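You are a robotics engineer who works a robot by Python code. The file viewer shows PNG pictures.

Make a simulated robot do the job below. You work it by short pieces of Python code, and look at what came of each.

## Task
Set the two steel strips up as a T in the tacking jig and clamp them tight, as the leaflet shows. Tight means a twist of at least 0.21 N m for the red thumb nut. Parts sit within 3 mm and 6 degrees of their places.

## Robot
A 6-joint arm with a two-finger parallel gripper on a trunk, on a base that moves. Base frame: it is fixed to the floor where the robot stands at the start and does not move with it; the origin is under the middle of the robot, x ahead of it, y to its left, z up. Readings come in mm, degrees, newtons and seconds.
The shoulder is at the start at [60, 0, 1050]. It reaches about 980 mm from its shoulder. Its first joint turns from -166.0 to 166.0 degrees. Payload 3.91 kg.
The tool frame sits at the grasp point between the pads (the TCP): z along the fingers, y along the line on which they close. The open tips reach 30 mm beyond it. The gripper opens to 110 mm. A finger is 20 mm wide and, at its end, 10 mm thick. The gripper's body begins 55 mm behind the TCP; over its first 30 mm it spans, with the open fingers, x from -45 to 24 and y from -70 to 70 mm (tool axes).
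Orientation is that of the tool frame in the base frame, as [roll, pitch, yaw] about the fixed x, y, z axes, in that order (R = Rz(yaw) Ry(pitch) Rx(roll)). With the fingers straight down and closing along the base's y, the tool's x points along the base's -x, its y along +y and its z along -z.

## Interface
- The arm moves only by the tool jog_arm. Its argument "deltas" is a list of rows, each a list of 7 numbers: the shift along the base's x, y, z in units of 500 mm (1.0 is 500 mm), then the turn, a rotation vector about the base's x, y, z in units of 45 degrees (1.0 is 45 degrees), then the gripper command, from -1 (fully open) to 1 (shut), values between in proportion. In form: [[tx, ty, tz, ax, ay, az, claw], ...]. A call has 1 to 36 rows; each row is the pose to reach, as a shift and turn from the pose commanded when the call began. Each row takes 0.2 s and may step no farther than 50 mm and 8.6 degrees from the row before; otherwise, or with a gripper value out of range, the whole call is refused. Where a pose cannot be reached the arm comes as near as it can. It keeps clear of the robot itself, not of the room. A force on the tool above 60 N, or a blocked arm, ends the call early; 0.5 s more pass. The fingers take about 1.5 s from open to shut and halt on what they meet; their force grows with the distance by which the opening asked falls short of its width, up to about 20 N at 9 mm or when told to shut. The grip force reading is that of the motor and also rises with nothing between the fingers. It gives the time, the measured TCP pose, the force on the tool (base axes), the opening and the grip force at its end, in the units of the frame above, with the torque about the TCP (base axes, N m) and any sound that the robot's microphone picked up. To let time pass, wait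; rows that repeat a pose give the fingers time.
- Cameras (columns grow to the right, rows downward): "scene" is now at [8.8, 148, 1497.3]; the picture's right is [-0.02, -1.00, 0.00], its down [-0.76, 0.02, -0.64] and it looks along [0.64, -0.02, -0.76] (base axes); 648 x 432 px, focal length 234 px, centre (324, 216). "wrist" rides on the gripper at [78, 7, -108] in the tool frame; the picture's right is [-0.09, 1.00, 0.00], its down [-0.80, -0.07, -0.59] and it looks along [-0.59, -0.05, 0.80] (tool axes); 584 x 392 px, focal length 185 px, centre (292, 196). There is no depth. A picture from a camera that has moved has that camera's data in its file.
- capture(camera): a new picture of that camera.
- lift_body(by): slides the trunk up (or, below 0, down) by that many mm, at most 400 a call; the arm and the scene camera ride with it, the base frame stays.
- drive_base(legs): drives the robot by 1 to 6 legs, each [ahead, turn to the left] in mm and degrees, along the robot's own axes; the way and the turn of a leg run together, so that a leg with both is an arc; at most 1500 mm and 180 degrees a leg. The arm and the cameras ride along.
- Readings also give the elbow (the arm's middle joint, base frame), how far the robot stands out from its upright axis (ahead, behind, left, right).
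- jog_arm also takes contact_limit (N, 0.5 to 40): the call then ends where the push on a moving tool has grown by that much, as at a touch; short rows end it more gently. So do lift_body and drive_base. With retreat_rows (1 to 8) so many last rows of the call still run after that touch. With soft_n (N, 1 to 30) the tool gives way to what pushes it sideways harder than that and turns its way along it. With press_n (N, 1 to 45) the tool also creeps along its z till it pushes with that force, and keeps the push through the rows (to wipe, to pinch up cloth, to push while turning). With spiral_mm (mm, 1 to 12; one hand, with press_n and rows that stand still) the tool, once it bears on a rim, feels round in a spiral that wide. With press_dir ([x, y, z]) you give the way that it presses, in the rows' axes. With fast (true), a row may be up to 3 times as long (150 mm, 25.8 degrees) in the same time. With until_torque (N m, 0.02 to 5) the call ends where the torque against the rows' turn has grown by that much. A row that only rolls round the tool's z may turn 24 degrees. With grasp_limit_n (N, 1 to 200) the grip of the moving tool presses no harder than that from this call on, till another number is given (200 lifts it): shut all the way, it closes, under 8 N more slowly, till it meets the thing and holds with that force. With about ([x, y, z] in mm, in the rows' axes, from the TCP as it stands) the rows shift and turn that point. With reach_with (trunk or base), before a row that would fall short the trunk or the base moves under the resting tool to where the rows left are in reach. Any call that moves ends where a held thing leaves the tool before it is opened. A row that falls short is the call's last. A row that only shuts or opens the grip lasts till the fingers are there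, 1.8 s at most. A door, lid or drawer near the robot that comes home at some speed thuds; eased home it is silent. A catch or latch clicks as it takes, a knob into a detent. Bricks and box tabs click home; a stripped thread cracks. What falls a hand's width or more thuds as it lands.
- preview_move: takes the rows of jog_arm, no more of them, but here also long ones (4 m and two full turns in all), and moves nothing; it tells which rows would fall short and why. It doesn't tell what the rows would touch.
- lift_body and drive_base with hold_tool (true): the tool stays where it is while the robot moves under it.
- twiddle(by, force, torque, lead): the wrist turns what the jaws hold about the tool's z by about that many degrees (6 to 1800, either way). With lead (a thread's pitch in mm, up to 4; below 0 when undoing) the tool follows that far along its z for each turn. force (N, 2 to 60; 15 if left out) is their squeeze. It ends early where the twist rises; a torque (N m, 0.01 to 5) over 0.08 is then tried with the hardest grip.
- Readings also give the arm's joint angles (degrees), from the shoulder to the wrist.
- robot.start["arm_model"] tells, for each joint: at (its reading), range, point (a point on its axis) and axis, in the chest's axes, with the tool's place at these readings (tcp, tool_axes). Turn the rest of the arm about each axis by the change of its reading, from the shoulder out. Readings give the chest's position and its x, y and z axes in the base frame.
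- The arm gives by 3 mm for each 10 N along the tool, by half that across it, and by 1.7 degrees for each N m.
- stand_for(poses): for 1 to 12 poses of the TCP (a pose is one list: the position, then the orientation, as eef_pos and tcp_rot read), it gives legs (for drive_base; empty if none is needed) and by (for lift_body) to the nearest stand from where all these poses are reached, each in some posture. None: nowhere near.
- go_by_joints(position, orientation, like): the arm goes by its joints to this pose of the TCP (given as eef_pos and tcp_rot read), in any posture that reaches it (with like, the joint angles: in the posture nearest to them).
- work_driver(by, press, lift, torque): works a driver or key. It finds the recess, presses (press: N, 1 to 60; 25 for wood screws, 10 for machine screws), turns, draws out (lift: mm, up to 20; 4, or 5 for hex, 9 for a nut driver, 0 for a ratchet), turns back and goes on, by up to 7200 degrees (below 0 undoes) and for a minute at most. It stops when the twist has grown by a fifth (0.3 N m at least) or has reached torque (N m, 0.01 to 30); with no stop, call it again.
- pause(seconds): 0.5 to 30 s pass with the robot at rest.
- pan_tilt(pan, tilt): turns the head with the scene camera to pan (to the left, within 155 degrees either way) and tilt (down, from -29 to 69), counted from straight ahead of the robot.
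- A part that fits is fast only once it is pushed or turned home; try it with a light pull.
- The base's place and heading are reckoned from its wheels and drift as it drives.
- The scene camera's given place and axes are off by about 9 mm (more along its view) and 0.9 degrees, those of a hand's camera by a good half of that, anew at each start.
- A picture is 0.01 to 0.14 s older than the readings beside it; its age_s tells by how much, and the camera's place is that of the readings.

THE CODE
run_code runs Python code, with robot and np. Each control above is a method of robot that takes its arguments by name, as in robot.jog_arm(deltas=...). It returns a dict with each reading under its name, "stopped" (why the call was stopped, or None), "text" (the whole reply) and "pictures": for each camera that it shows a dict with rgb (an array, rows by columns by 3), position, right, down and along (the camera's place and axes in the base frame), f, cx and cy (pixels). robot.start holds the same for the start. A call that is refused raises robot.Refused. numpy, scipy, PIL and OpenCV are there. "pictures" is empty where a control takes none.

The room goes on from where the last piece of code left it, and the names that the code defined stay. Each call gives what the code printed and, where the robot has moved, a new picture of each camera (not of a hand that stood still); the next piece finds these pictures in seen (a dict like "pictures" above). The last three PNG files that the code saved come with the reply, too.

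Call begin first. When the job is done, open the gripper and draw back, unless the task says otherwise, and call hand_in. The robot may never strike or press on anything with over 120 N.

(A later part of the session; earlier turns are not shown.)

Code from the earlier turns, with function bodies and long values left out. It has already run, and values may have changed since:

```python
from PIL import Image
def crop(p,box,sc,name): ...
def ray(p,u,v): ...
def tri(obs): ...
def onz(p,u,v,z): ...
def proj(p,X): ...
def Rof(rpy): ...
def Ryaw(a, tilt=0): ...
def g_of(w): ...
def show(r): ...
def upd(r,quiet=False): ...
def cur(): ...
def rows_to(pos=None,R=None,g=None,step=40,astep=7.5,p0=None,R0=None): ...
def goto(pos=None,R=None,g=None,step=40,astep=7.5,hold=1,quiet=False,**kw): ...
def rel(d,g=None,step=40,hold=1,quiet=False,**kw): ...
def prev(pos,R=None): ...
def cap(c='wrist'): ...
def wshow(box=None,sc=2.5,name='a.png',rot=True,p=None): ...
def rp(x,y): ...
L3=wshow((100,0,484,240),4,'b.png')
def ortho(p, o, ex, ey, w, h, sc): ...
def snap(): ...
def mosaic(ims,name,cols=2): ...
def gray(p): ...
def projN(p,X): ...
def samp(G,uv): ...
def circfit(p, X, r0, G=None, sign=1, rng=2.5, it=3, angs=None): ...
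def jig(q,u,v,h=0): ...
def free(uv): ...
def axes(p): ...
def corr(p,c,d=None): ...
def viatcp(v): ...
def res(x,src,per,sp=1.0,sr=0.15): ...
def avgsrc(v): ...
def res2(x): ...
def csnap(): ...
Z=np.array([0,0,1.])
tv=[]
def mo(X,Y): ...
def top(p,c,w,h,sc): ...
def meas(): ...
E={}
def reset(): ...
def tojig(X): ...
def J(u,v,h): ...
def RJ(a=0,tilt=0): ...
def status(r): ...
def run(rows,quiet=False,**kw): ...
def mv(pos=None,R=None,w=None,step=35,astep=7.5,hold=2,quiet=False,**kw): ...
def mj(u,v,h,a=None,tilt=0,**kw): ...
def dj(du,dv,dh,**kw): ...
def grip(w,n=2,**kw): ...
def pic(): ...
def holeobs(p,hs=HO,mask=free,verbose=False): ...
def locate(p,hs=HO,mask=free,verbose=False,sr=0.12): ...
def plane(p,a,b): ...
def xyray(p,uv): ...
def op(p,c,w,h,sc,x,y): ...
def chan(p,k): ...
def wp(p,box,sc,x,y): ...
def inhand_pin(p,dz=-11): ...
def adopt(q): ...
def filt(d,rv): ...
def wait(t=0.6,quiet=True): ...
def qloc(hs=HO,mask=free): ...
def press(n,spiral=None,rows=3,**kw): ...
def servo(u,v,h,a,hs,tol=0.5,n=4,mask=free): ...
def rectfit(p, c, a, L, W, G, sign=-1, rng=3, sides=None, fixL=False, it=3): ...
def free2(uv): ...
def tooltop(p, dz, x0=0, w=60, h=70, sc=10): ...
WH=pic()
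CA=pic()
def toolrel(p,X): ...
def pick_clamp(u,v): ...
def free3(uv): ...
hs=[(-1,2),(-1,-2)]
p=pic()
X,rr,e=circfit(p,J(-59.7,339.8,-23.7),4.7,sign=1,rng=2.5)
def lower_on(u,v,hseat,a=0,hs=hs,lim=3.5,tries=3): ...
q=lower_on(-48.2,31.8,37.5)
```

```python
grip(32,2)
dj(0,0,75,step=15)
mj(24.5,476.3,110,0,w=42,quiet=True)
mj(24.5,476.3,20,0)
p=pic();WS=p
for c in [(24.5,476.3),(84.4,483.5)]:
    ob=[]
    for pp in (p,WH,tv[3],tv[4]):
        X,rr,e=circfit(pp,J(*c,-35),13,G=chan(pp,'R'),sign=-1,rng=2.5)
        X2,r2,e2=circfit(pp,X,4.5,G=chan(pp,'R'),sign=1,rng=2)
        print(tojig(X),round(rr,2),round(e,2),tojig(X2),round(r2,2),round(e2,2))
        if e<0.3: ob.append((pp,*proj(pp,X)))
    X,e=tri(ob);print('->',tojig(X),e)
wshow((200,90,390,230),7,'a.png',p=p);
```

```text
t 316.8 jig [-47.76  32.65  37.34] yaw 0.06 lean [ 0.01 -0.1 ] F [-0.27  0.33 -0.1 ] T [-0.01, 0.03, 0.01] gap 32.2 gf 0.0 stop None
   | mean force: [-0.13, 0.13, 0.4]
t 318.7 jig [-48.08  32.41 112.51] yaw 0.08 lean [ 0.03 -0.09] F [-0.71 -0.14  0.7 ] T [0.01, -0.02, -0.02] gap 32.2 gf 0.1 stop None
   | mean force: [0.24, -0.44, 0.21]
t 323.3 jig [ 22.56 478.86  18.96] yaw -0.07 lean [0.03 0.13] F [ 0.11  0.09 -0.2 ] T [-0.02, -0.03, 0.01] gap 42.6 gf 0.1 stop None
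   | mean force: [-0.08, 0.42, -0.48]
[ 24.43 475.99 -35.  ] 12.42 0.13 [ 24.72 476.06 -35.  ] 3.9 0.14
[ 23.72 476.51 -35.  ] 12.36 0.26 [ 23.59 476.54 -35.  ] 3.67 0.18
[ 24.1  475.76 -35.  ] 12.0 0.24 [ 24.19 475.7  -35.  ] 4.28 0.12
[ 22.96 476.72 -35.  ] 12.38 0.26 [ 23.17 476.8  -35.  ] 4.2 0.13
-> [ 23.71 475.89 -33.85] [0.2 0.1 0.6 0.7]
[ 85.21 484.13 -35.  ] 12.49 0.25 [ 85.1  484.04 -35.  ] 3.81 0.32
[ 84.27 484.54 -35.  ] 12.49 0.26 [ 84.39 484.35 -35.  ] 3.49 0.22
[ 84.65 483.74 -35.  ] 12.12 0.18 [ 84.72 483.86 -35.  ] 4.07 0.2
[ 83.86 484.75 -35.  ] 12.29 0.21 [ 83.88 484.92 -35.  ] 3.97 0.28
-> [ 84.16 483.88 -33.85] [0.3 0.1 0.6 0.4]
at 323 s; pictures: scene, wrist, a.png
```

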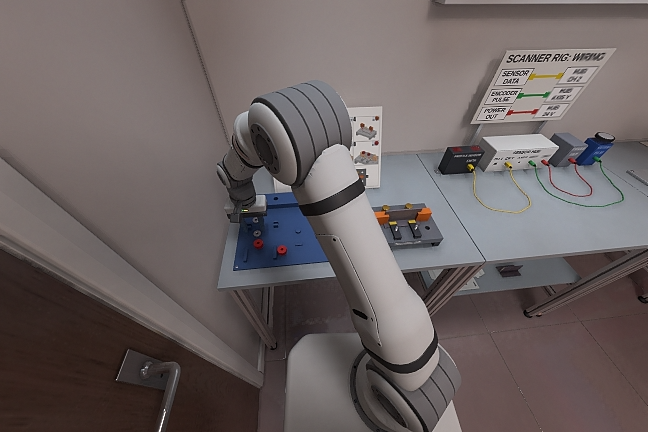

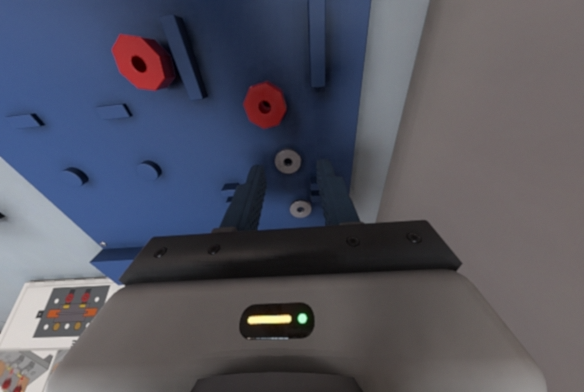

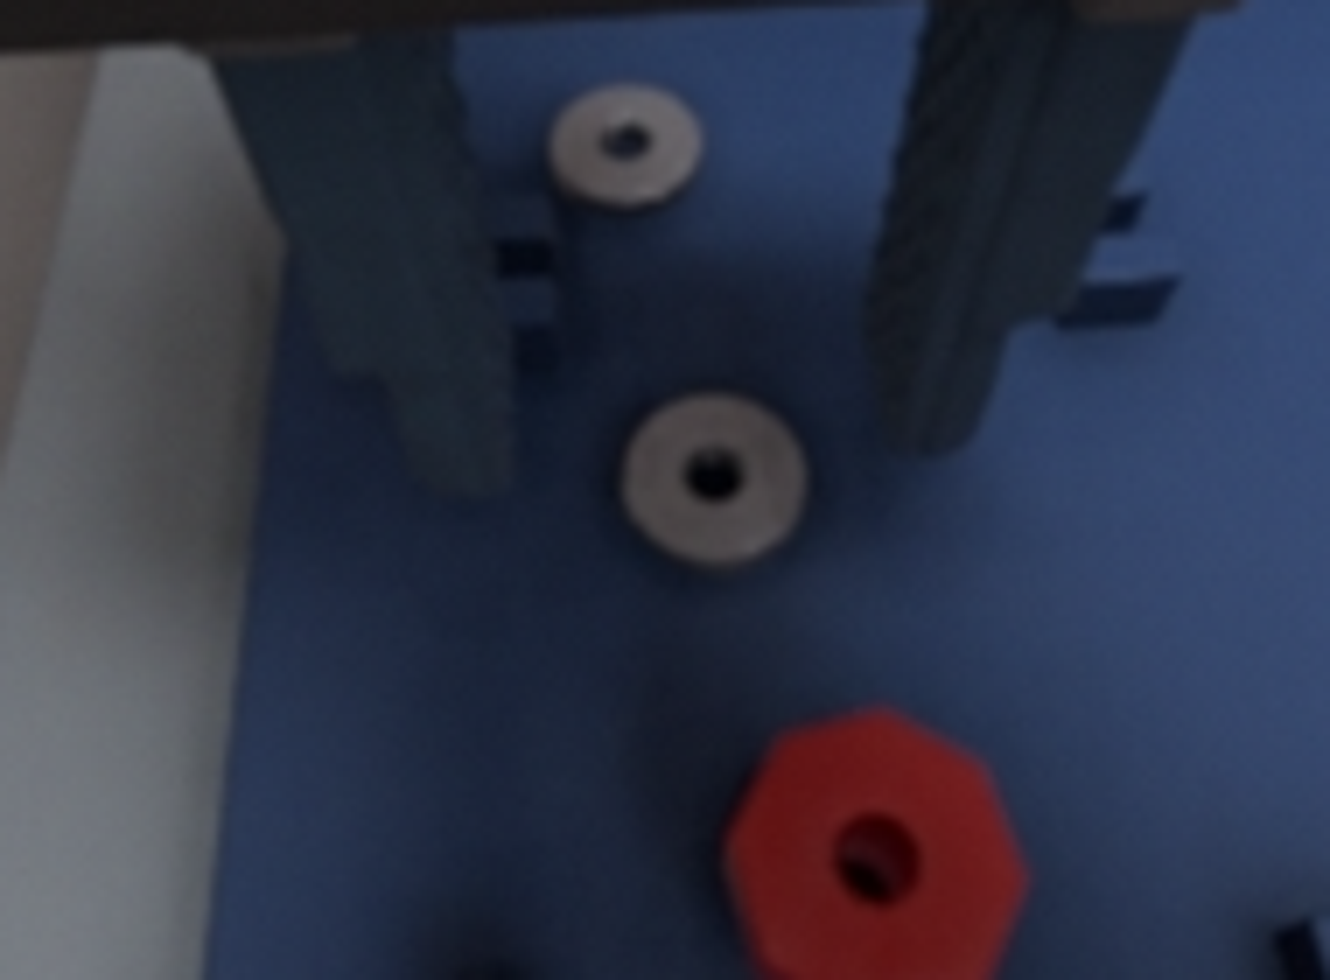

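```python
def wfit(p,X0):
    X,rr,e=circfit(p,X0,12.2,G=chan(p,'R'),sign=-1,rng=2.5)
    return X,rr,e
def pick_washer(u,v):
    r=mj(u,v,-2,0,step=6,contact_limit=4);assert not r['stopped']
    for i in range(3):
        p=pic();X,rr,e=wfit(p,J(u,v,-34));d=tojig(X)-tojig(p['tcp']);print('washer rel',d,rr,e)
        assert np.abs(d[:2]).max()<5 and e<0.35
        if np.abs(d[:2]).max()<0.8: break
        dj(d[0],d[1],0,quiet=True)
    r=dj(0,0,-11,step=1.2,contact_limit=2.5,hold=0)
    ht=tojig(E['p'])[2]
    p=pic();X,rr,e=wfit(p,J(u,v,ht-26.3));d=tojig(X)-tojig(p['tcp']);print('washer rel',d,rr,e)
    assert np.abs(d[:2]).max()<2.5
    dj(0,0,0.4,quiet=True)
    grip(0,3)
    dj(0,0,15,step=3);dj(0,0,30,step=10)
    p=pic();Image.fromarray(tooltop(p,26.7,0,50,50,14)).save('a.png')
    X,rr,e=circfit(p,p['tcp']-26.7*Z,4.3,G=chan(p,'R'),sign=1,rng=2);t=toolrel(p,X);print('hole in tool',t,rr,e)
    X,rr,e=wfit(p,p['tcp']-26.7*Z);t=toolrel(p,X);print('rim in tool',t,rr,e)
    return t
tw=pick_washer(23.8,476)
```

```text
t 324.6 jig [ 23.99 475.99  -1.71] yaw -0.02 lean [0.02 0.02] F [0.02 0.2  0.1 ] T [0.02, 0.04, -0.01] gap 42.6 gf 0.1 stop None
   | mean force: [0.37, 0.04, 0.41]
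washer rel [ -0.11  -0.26 -32.29] 12.37773483724919 0.12731799634054425
t 326.8 jig [ 24.35 476.02  -7.71] yaw -0.05 lean [-0.    0.04] F [0.44 0.46 1.3 ] T [-0.03, 0.04, 0.0] gap 42.5 gf 0.0 stop stopped in row 8: the force on the tool changed by as much as was asked; the commanded pose now lies on the row's line, as far along as the tool got
   | stopped in row 8: the force on the tool changed by as much as was asked; the commanded pose now lies on the row's line, as far along as the tool got
washer rel [  0.47   0.44 -26.3 ] 12.371903577503785 0.0869025240410823
t 328.6 jig [ 24.5  475.78  -7.46] yaw -0.08 lean [-0.01  0.03] F [-0.27 -0.78  0.  ] T [0.02, 0.01, 0.03] gap 21.4 gf 20.3 stop None
   | mean force: [-0.25, -0.26, 0.49]
t 330.1 jig [ 24.43 475.52   7.2 ] yaw -0.10 lean [-0.    0.03] F [ 0.49 -0.14 -0.8 ] T [0.03, -0.01, -0.01] gap 21.4 gf 20.4 stop None
   | mean force: [0.02, 0.0, -0.28]
t 331.3 jig [ 24.34 475.4   36.93] yaw -0.08 lean [-0.01  0.03] F [-0.15  0.62  0.4 ] T [-0.01, -0.01, 0.01] gap 21.4 gf 19.5 stop None
   | mean force: [0.47, -0.2, -0.08]
hole in tool [-0.19  0.12 26.7 ] 4.128064093409342 0.3518820363331023
rim in tool [ 0.22 -0.09 26.7 ] 12.59601854327869 0.6103246993152458
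at 331 s; pictures: scene, wrist, a.png
```

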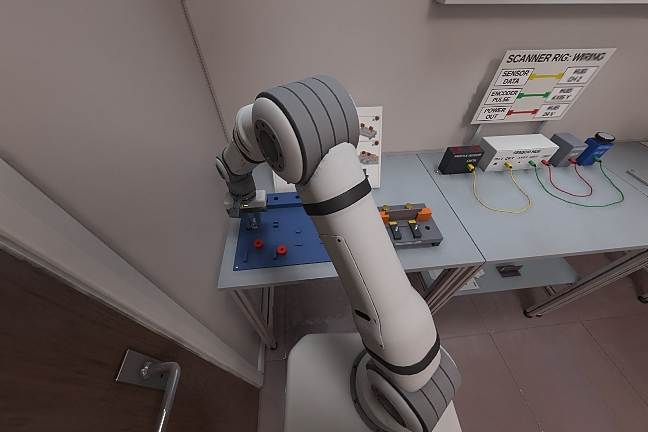

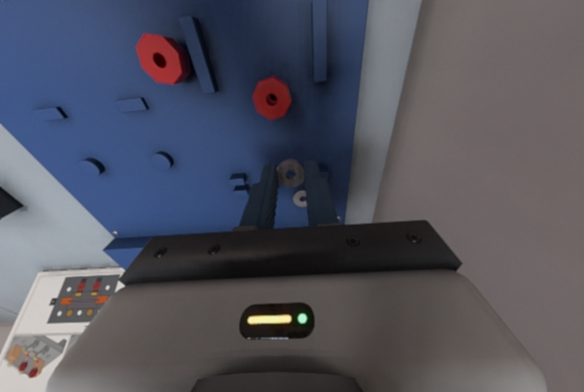

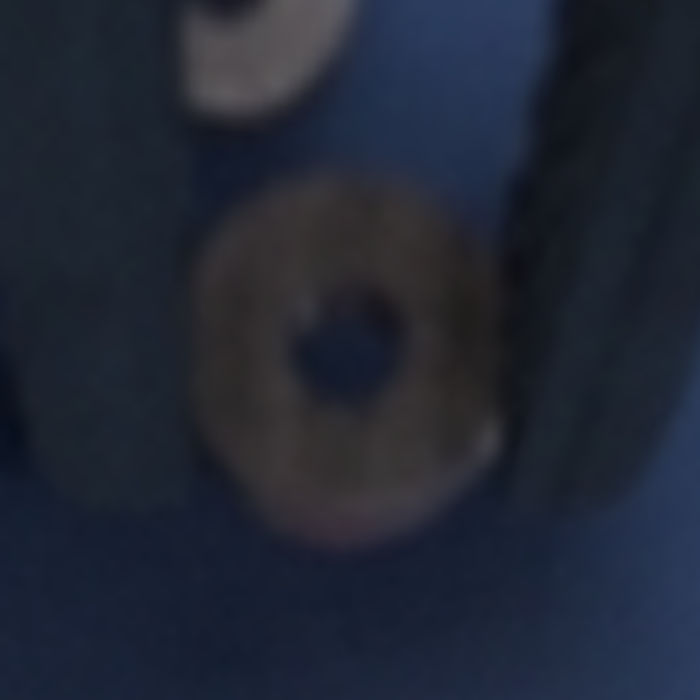

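```python
mj(24,475,115,0,quiet=True)
mj(-48.5,-32.1,115,0,step=25,quiet=True)
mj(-48.5,-32.1,72,0,step=12,quiet=True)
q=locate(pic(),hs,free2);adopt(q)
q=servo(-48.5,-32.1,61.5,0,hs,tol=0.4,mask=free2,n=6)
q0_=q
r=mj(-48.5,-32.1,43,0,step=1.0,contact_limit=2,hold=0)
q=locate(pic(),hs,free2);adopt(q)
mosaic([tooltop(q0_,26.7,0,50,50,14),tooltop(q,26.7,0,50,50,14)],'a.png')
```

```text
locate n 2 shift [-0.5   0.68 -0.32  0.04  0.03 -0.01] rms 0.009 tcp jig [-49.06 -31.02  71.56]
  servo err [-0.19 -0.45  0.21]
  servo err [-0.08 -0.39  0.28]
t 344.4 jig [-48.76 -31.98  45.92] yaw 0.21 lean [ 0.18 -0.03] F [-0.08  0.21  1.1 ] T [0.03, -0.02, 0.02] gap 21.4 gf 19.9 stop stopped in row 19: the force on the tool changed by as much as was asked; the commanded pose now lies on the row's line, as far along as the tool got
   | stopped in row 19: the force on the tool changed by as much as was asked; the commanded pose now lies on the row's line, as far along as the tool got
locate n 2 shift [ 0.67  0.37  0.01 -0.01 -0.02  0.06] rms 0.015 tcp jig [-48.01 -31.63  45.97]
at 344 s; pictures: scene, wrist, a.png
```

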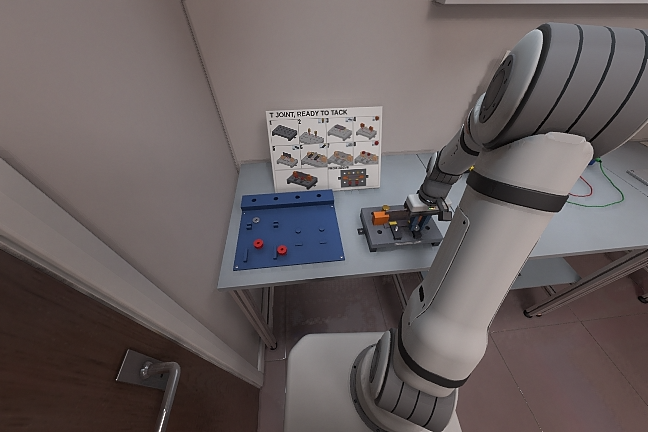

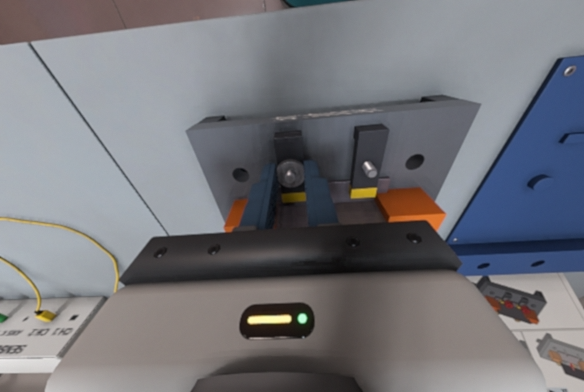

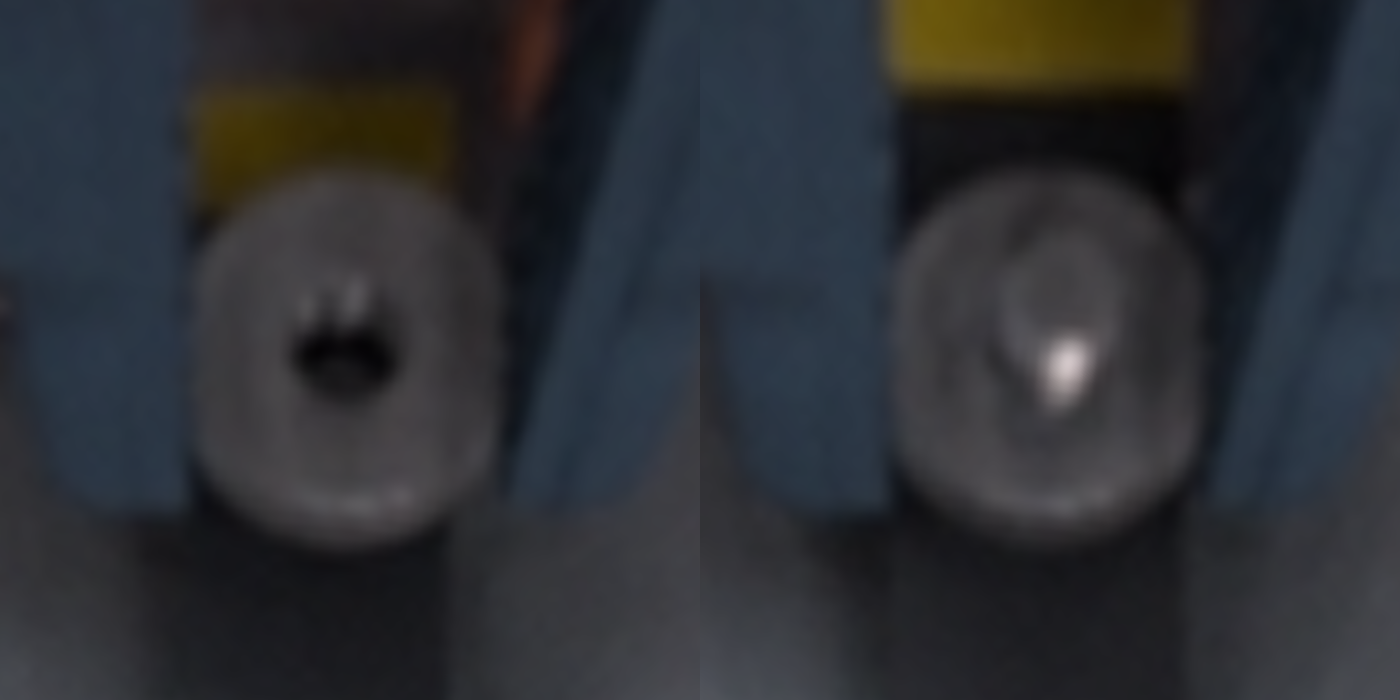

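```python
dj(0,0,0.5,quiet=True)
grip(36,2)
dj(0,0,70,step=14)
mj(84.3,484,115,0,w=42,quiet=True)
mj(84.3,484,20,0)
p=pic();X,rr,e=wfit(p,J(84.3,484,-34));print(tojig(X),rr,e);assert e<0.3
tw=pick_washer(*tojig(X)[:2])
```

```text
t 346.0 jig [-48.04 -31.65  46.62] yaw 0.27 lean [ 0.2  -0.06] F [ 0.04 -0.71  0.1 ] T [0.03, 0.03, 0.02] gap 36.1 gf 0.0 stop None
   | mean force: [0.12, -0.06, -0.01]
t 347.6 jig [-47.97 -31.43 116.6 ] yaw 0.27 lean [ 0.18 -0.05] F [0.52 0.25 0.8 ] T [0.01, -0.01, 0.02] gap 36.1 gf 0.1 stop None
   | mean force: [0.09, 0.01, 0.24]
t 352.9 jig [ 84.24 483.79  19.85] yaw -0.08 lean [ 0.02 -0.05] F [-0.93 -0.32 -0.1 ] T [0.01, 0.0, 0.0] gap 41.7 gf 0.1 stop None
   | mean force: [0.28, 0.01, -0.46]
[ 84.59 484.38 -34.  ] 12.254947430598985 0.12962274553094935
t 354.3 jig [ 84.66 484.54  -1.85] yaw -0.08 lean [ 0.02 -0.05] F [0.51 0.06 0.6 ] T [-0.05, 0.0, 0.04] gap 41.7 gf 0.0 stop None
   | mean force: [-0.21, -0.11, 0.06]
washer rel [ -0.46  -0.95 -32.15] 12.308662504029769 0.1031661845728113
washer rel [  0.74  -0.14 -32.26] 12.360540381943512 0.10655725474832012
t 357.2 jig [ 84.17 484.79  -8.2 ] yaw -0.27 lean [ 0.06 -0.11] F [-0.5   0.04  1.  ] T [0.0, -0.04, 0.03] gap 41.7 gf 0.0 stop stopped in row 8: the force on the tool changed by as much as was asked; the commanded pose now lies on the row's line, as far along as the tool got
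   | stopped in row 8: the force on the tool changed by as much as was asked; the commanded pose now lies on the row's line, as far along as the tool got
washer rel [  0.04  -0.3  -26.3 ] 12.38008231612801 0.1044688141968409
t 359.0 jig [ 84.47 484.05  -7.31] yaw -0.11 lean [ 0.06 -0.2 ] F [-0.16  0.52  0.4 ] T [0.0, 0.0, 0.0] gap 22.7 gf 19.9 stop None
   | mean force: [-0.06, 0.07, 0.3]
t 360.5 jig [ 84.49 483.7    7.62] yaw -0.02 lean [ 0.05 -0.22] F [-0.09  0.11 -0.1 ] T [0.05, -0.04, -0.02] gap 22.7 gf 19.7 stop None
   | mean force: [-0.42, 0.1, 0.13]
t 361.6 jig [ 84.6  483.42  37.52] yaw 0.08 lean [ 0.04 -0.24] F [-0.21  1.02 -0.4 ] T [-0.02, -0.02, -0.01] gap 22.7 gf 19.8 stop None
   | mean force: [-0.26, -0.03, -0.35]
hole in tool [ 0.12  0.06 26.7 ] 4.249344136765795 0.40823244772568124
rim in tool [ 0.48  0.1  26.7 ] 12.533552493147123 0.5240798134435236
at 362 s; pictures: scene, wrist, a.png
```

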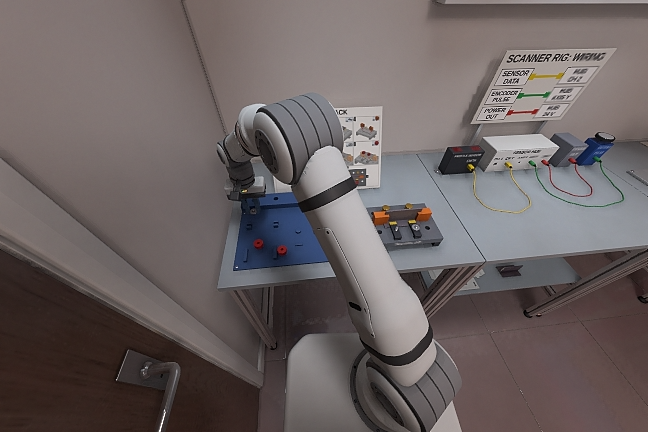

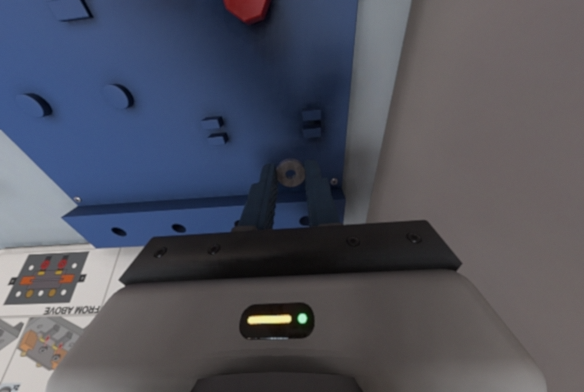

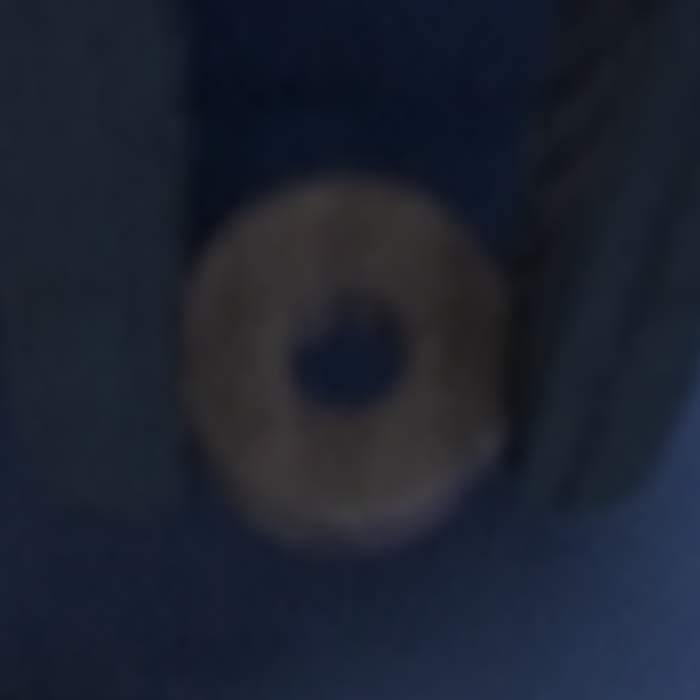

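```python
mj(84,483,115,0,quiet=True)
mj(-48.2,31.9,115,0,step=25,quiet=True)
mj(-48.2,31.9,72,0,step=12,quiet=True)
q=locate(pic(),hs,free2);adopt(q)
q=servo(-48.2,31.9,61.5,0,hs,tol=0.4,mask=free2,n=6)
q0_=q
r=mj(-48.2,31.9,43,0,step=1.0,contact_limit=2,hold=0)
q=locate(pic(),hs,free2);adopt(q)
mosaic([tooltop(q0_,26.7,0,50,50,14),tooltop(q,26.7,0,50,50,14)],'a.png')
```

```text
locate n 2 shift [-0.58  0.47 -0.53  0.05  0.04 -0.04] rms 0.015 tcp jig [-48.92  32.6   71.35]
  servo err [-0.07 -0.21  0.29]
t 370.7 jig [-46.73  31.1   58.79] yaw -0.08 lean [-0.05  0.27] F [-0.35 -0.57 -0.8 ] T [-0.01, -0.03, 0.02] gap 22.7 gf 20.0 stop stopped in row 6: the force on the tool changed by as much as was asked; the commanded pose now lies on the row's line, as far along as the tool got
   | stopped in row 6: the force on the tool changed by as much as was asked; the commanded pose now lies on the row's line, as far along as the tool got
locate n 2 shift [-0.61  0.29 -0.14 -0.01  0.02  0.06] rms 0.016 tcp jig [-47.35  31.5   58.62]
at 371 s; pictures: scene, wrist, a.png
```

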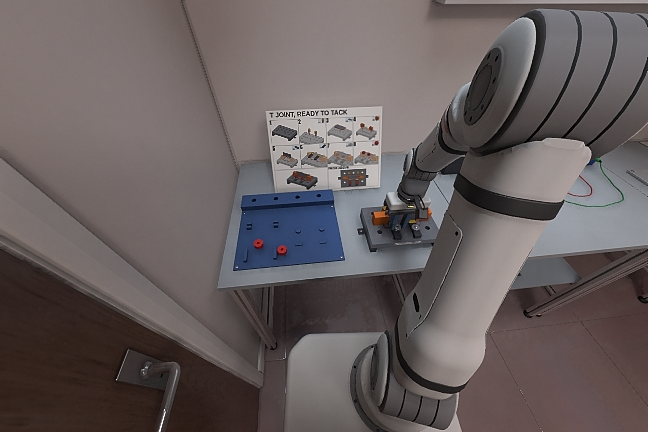

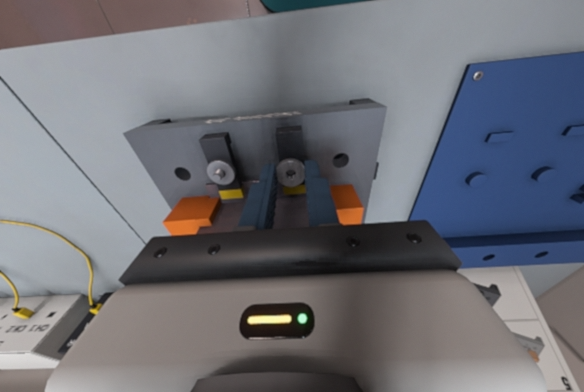

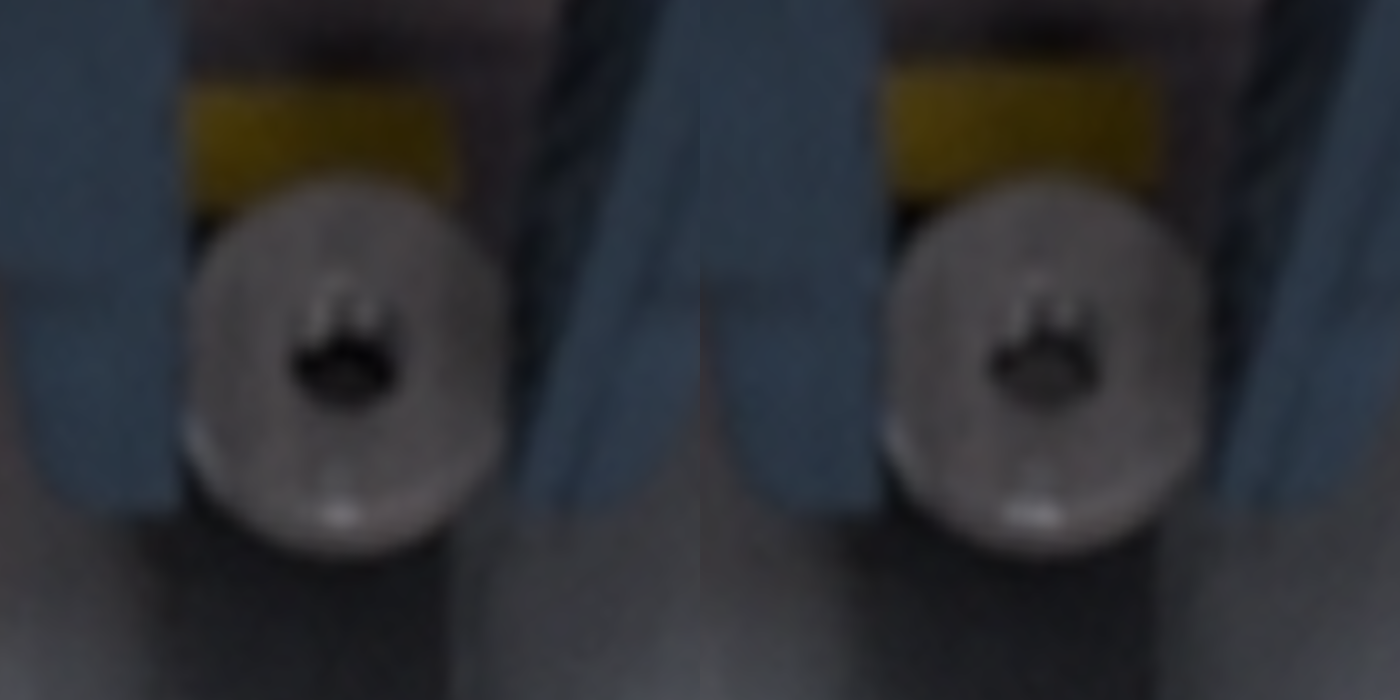

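```python
q=servo(-48.1,31.95,58.8,0,hs,tol=0.4,mask=free2,n=4)
q=lower_on(-48.1,31.95,46.3,lim=2.2)
mosaic([tooltop(q0_,26.7,0,50,50,14),tooltop(q,26.7,0,50,50,14)],'a.png')
```

```text
servo err [-0.36 -0.26 -0.27]
t 374.1 jig [-47.85  32.3   46.03] yaw -0.06 lean [-0.12 -0.16] F [-0.2  -1.09  0.  ] T [0.0, 0.0, -0.02] gap 22.7 gf 20.0 stop stopped in row 11: the force on the tool changed by as much as was asked; the commanded pose now lies on the row's line, as far along as the tool got
   | stopped in row 11: the force on the tool changed by as much as was asked; the commanded pose now lies on the row's line, as far along as the tool got
locate n 2 shift [ 0.42  0.21  0.29 -0.01 -0.02  0.05] rms 0.011 tcp jig [-47.36  32.51  46.35]
at 374 s; pictures: scene, wrist, a.png
```

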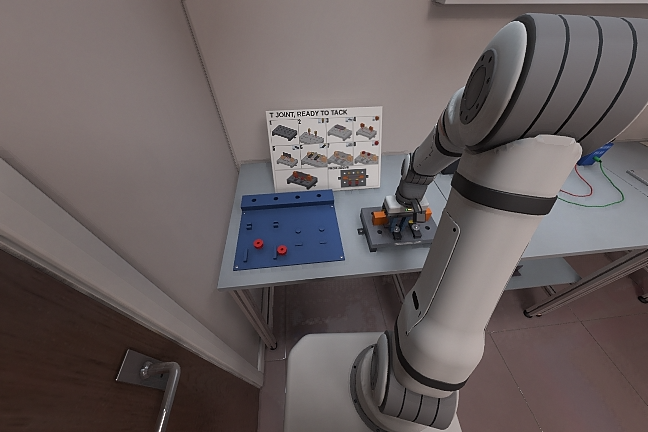

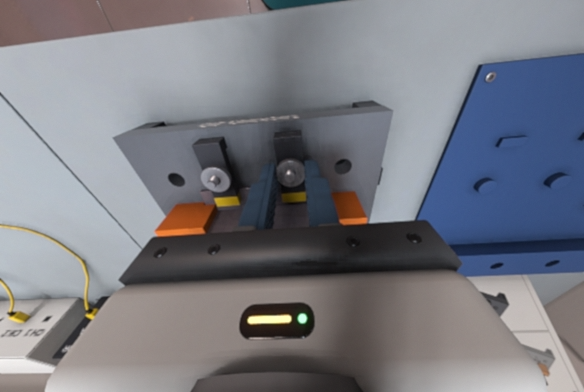

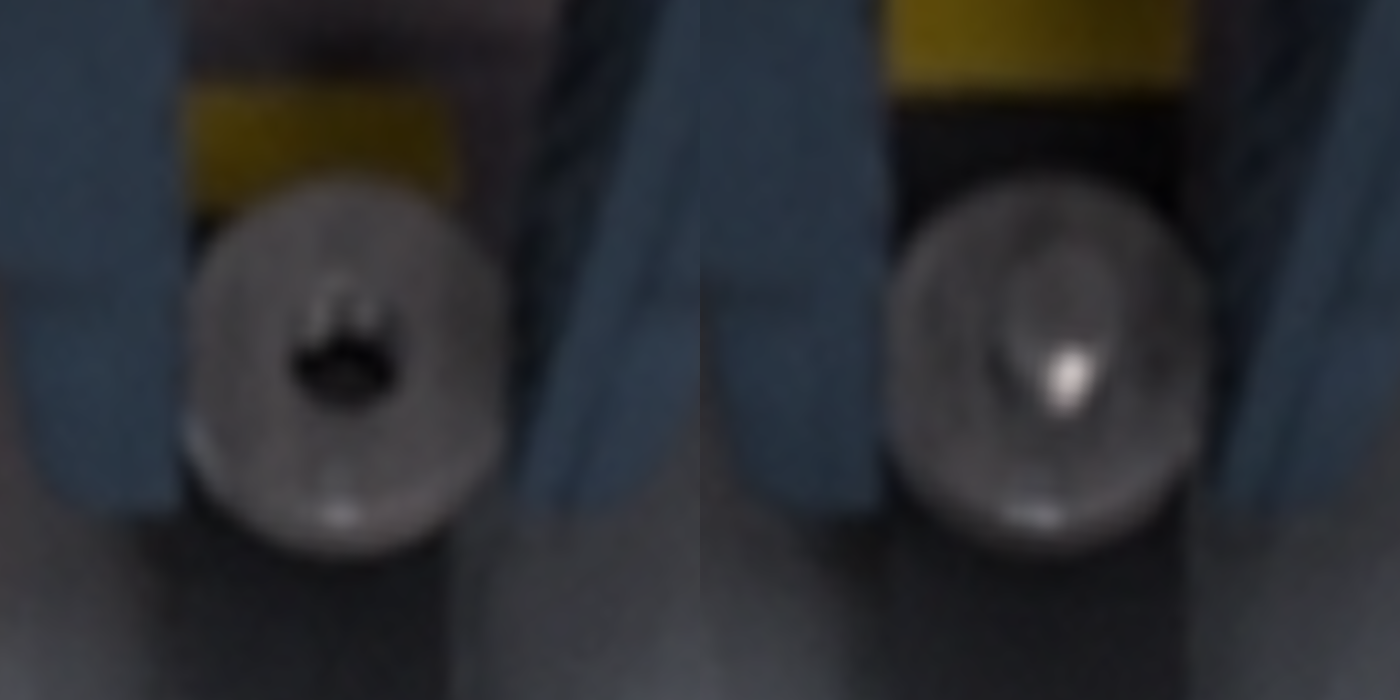

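```python
dj(0,0,0.5,quiet=True)
grip(36,2)
dj(0,0,70,step=14)
mj(-45,400,115,0,w=70,quiet=True)
mv(J(-20,425,30),RJ(0,-25))
NA=pic()
wshow((170,40,410,220),6,'a.png',p=NA)
mj(10,425,50,0)
NB=pic()
Image.fromarray(top(NB,J(-45,428,-17),130,80,11)).save('b.png')
```

```text
t 375.8 jig [-47.55  32.53  46.62] yaw -0.02 lean [-0.11 -0.18] F [0.53 0.35 0.7 ] T [-0.01, -0.04, 0.02] gap 36.7 gf 0.0 stop None
   | mean force: [0.17, -0.41, 0.21]
t 377.3 jig [-47.48  32.63 116.47] yaw -0.02 lean [-0.11 -0.17] F [-0.7  -1.14  0.9 ] T [0.0, 0.03, -0.01] gap 36.7 gf 0.1 stop None
   | mean force: [0.12, 0.3, 0.04]
t 381.6 jig [-20.12 424.68  30.04] yaw 0.10 lean [24.26 -0.05] F [0.74 0.44 0.3 ] T [-0.02, -0.01, 0.02] gap 69.4 gf 0.0 stop None
   | mean force: [-0.19, 0.67, -0.38]
t 382.9 jig [ 10.13 424.76  50.08] yaw 0.01 lean [-0.07  0.05] F [-0.53 -0.35  0.2 ] T [0.03, 0.02, 0.0] gap 69.4 gf 0.1 stop None
   | mean force: [0.07, -0.24, 0.19]
at 383 s; pictures: scene, wrist, a.png, b.png
```

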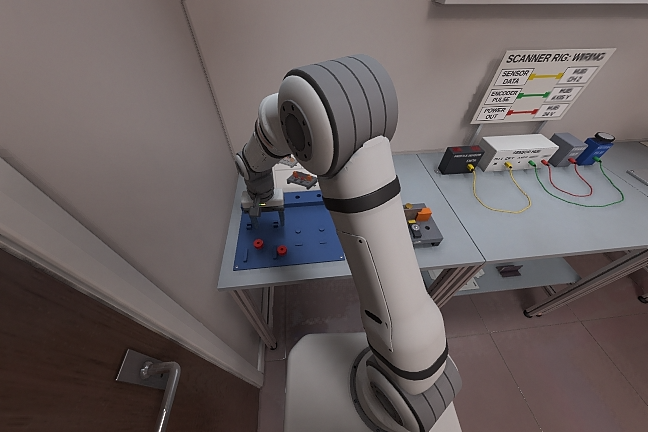

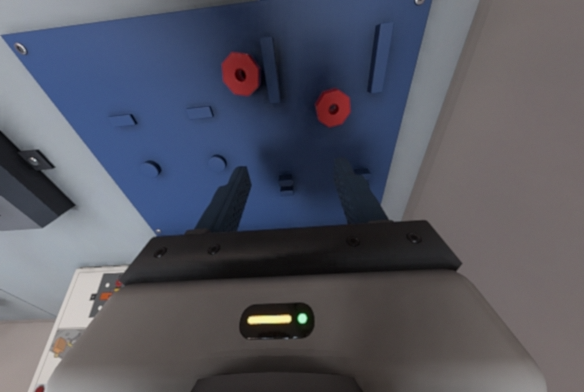

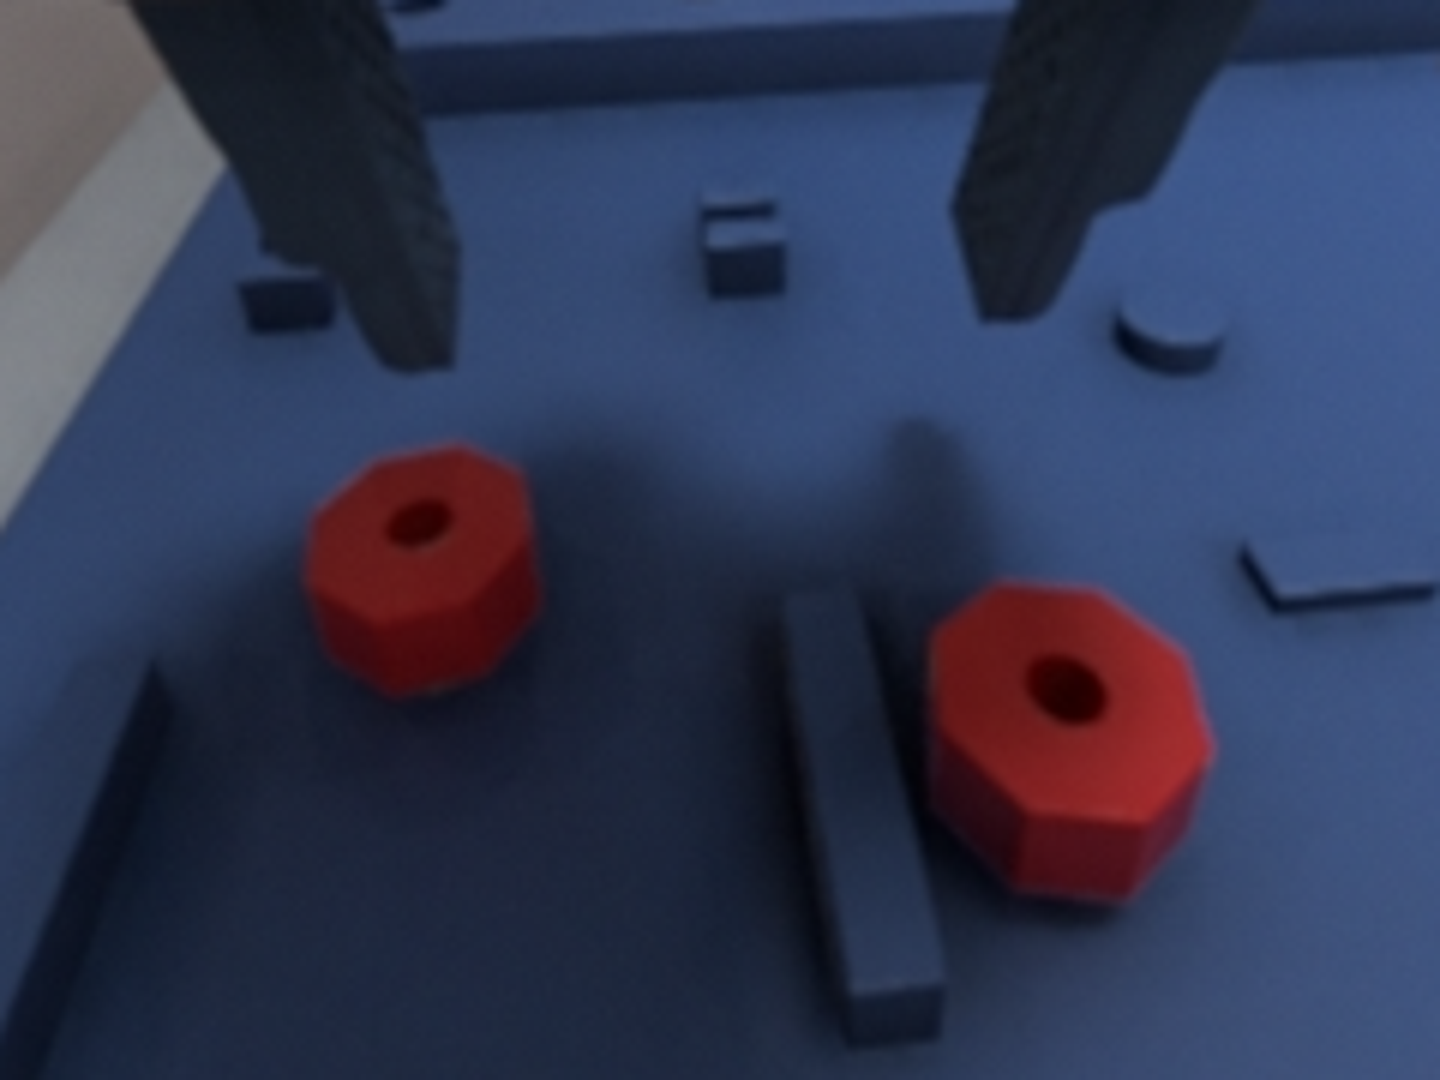

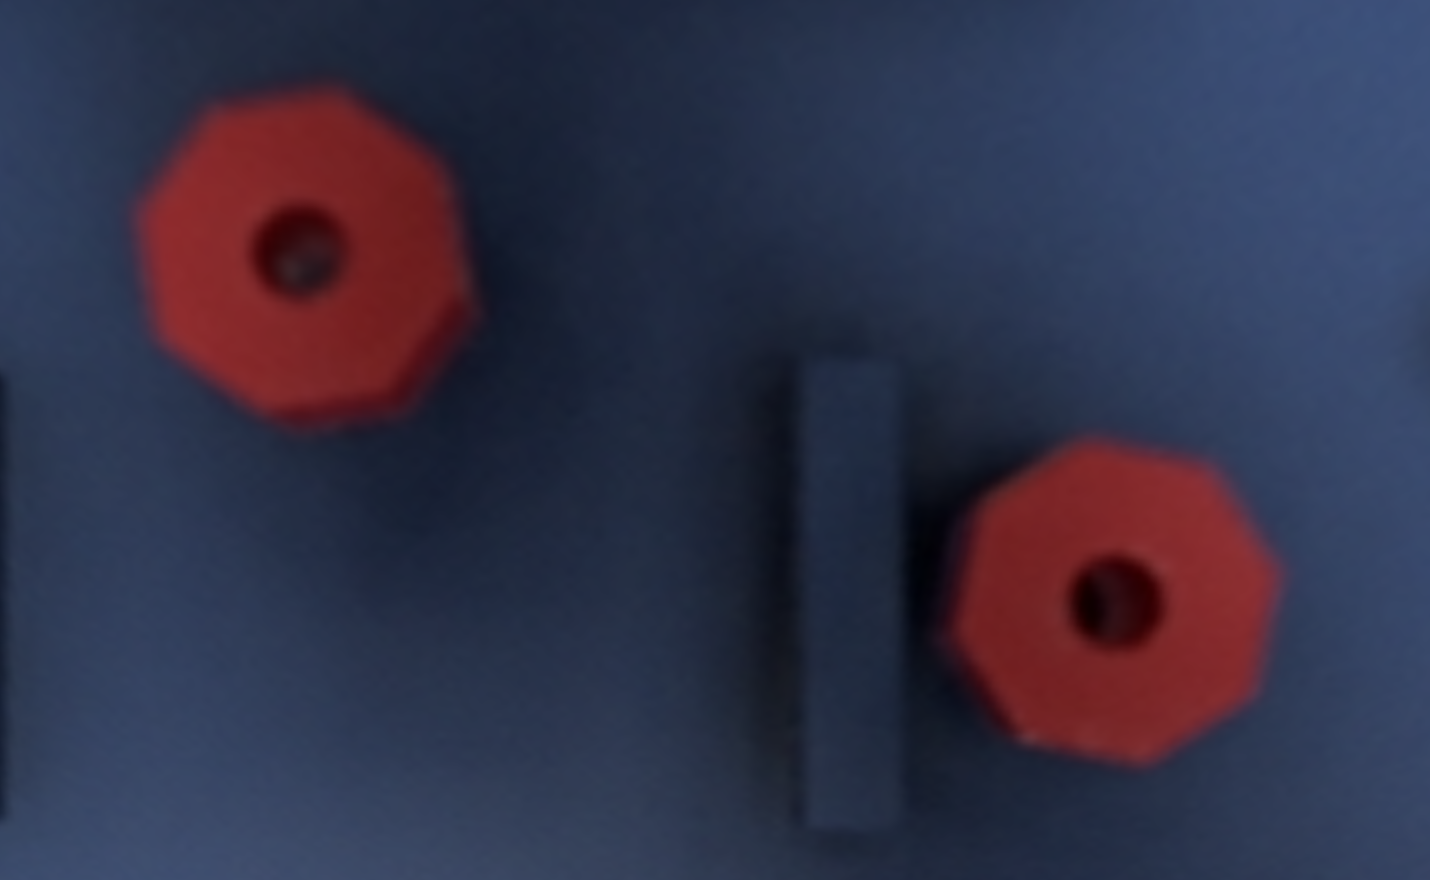

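```python
box=(170,40,410,220)
def tb(x,y): return op(NB,J(-45,428,-17),130,80,11,x,y)
for nm,a,b in [('n1',(419,523),(301,252)),('n2',(1066,688),(1116,603)),('n2 corner',(1148,822),(1147,768)),('rib',(942,982),(902,830))]:
    X,e=tri([wp(NA,box,6,*a),tb(*b)]);print(nm,tojig(X),e)
X,e=tri([wp(NA,box,6,1148,822),tb(1147,768)])
for dz in (10,12,14,16,18,20,22):
    uv=proj(NA,X-dz*Z);print(dz,(box[2]-uv[0])*6,(box[3]-uv[1])*6)
wshow((275,195,325,235),20,'a.png',p=CA)
crop(L3,(215,105,255,135),25,'b.png')
```

```text
n1 [-28.08 465.82 -16.55] [0.2 0.2]
n2 [-59.84 391.74 -16.75] [0.1 0.1]
n2 corner [-74.74 389.04 -16.45] [0.2 0.2]
rib [-81.2  410.19 -27.45] [0.5 0.5]
10 1135.3310759651035 880.0778434303539
12 1132.4257550119858 891.116404267193
14 1129.5686845464652 901.9716407996463
16 1126.7586724782636 912.6480822901481
18 1123.9945656658404 923.1501100181731
20 1121.2752483385798 933.4819632750134
22 1118.5996405950666 943.6477450694788
at 383 s; pictures: a.png, b.png
```

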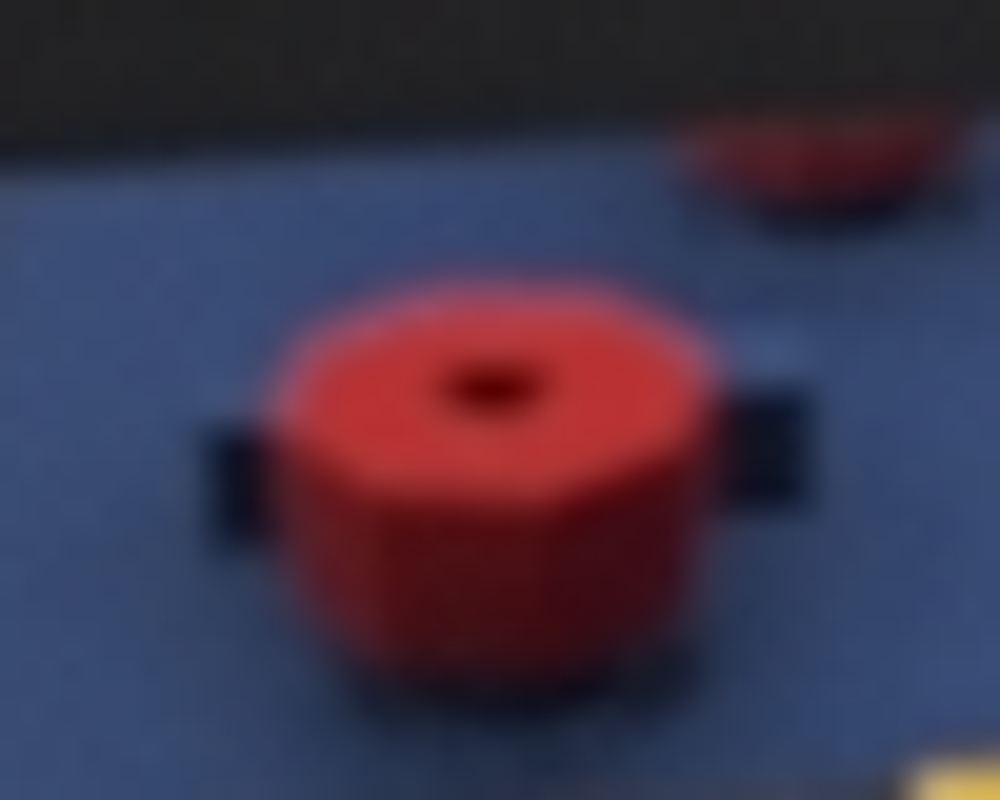

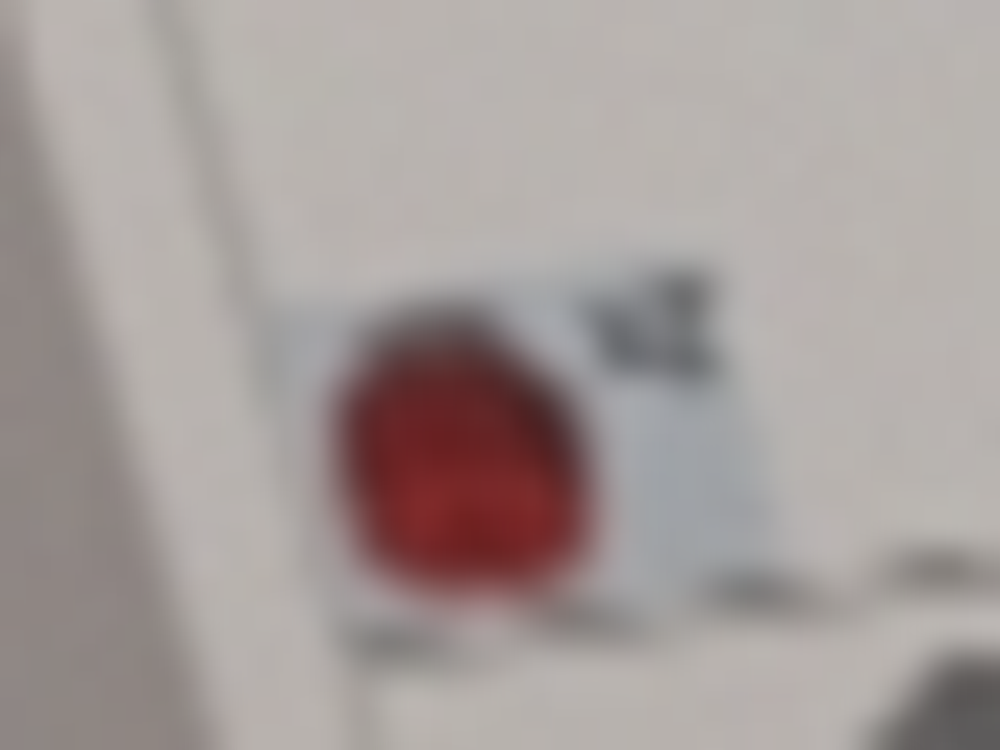

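```python
def nutfit(p,X0):
    return circfit(p,X0,4.4,G=chan(p,'R'),sign=1,rng=2.5)
mj(-28.1,465.8,50,99.3,w=44,quiet=True)
r=mj(-28.1,465.8,15,99.3,step=8,contact_limit=4);assert not r['stopped']
p=pic();X,rr,e=nutfit(p,J(-28.1,465.8,-16.6));d=tojig(X)-tojig(p['tcp']);print('nut rel',d,rr,e)
r=mj(*tojig(X)[:2],0,99.3,step=5,contact_limit=4);assert not r['stopped']
p=pic();X,rr,e=nutfit(p,J(-28.1,465.8,-16.6));d=tojig(X)-tojig(p['tcp']);print('nut rel',d,rr,e)
Image.fromarray(tooltop(p,-d[2],0,60,50,14)).save('a.png')
```

```text
t 388.1 jig [-27.93 465.7   15.4 ] yaw 99.28 lean [0.08 0.  ] F [ 0.25 -0.52  0.5 ] T [0.01, -0.02, -0.02] gap 43.5 gf 0.0 stop None
   | mean force: [-0.12, 0.33, -0.32]
nut rel [ -0.53  -0.69 -32.  ] 4.058084016177675 0.09800218517282351
t 389.5 jig [-28.58 465.23  -0.05] yaw 99.29 lean [ 0.06 -0.01] F [-0.08  0.21  0.  ] T [-0.02, -0.01, 0.01] gap 43.5 gf 0.0 stop None
   | mean force: [0.05, 0.06, -0.51]
nut rel [  0.28   0.53 -16.55] 4.1028755421463075 0.10459722668718113
at 390 s; pictures: scene, wrist, a.png
```

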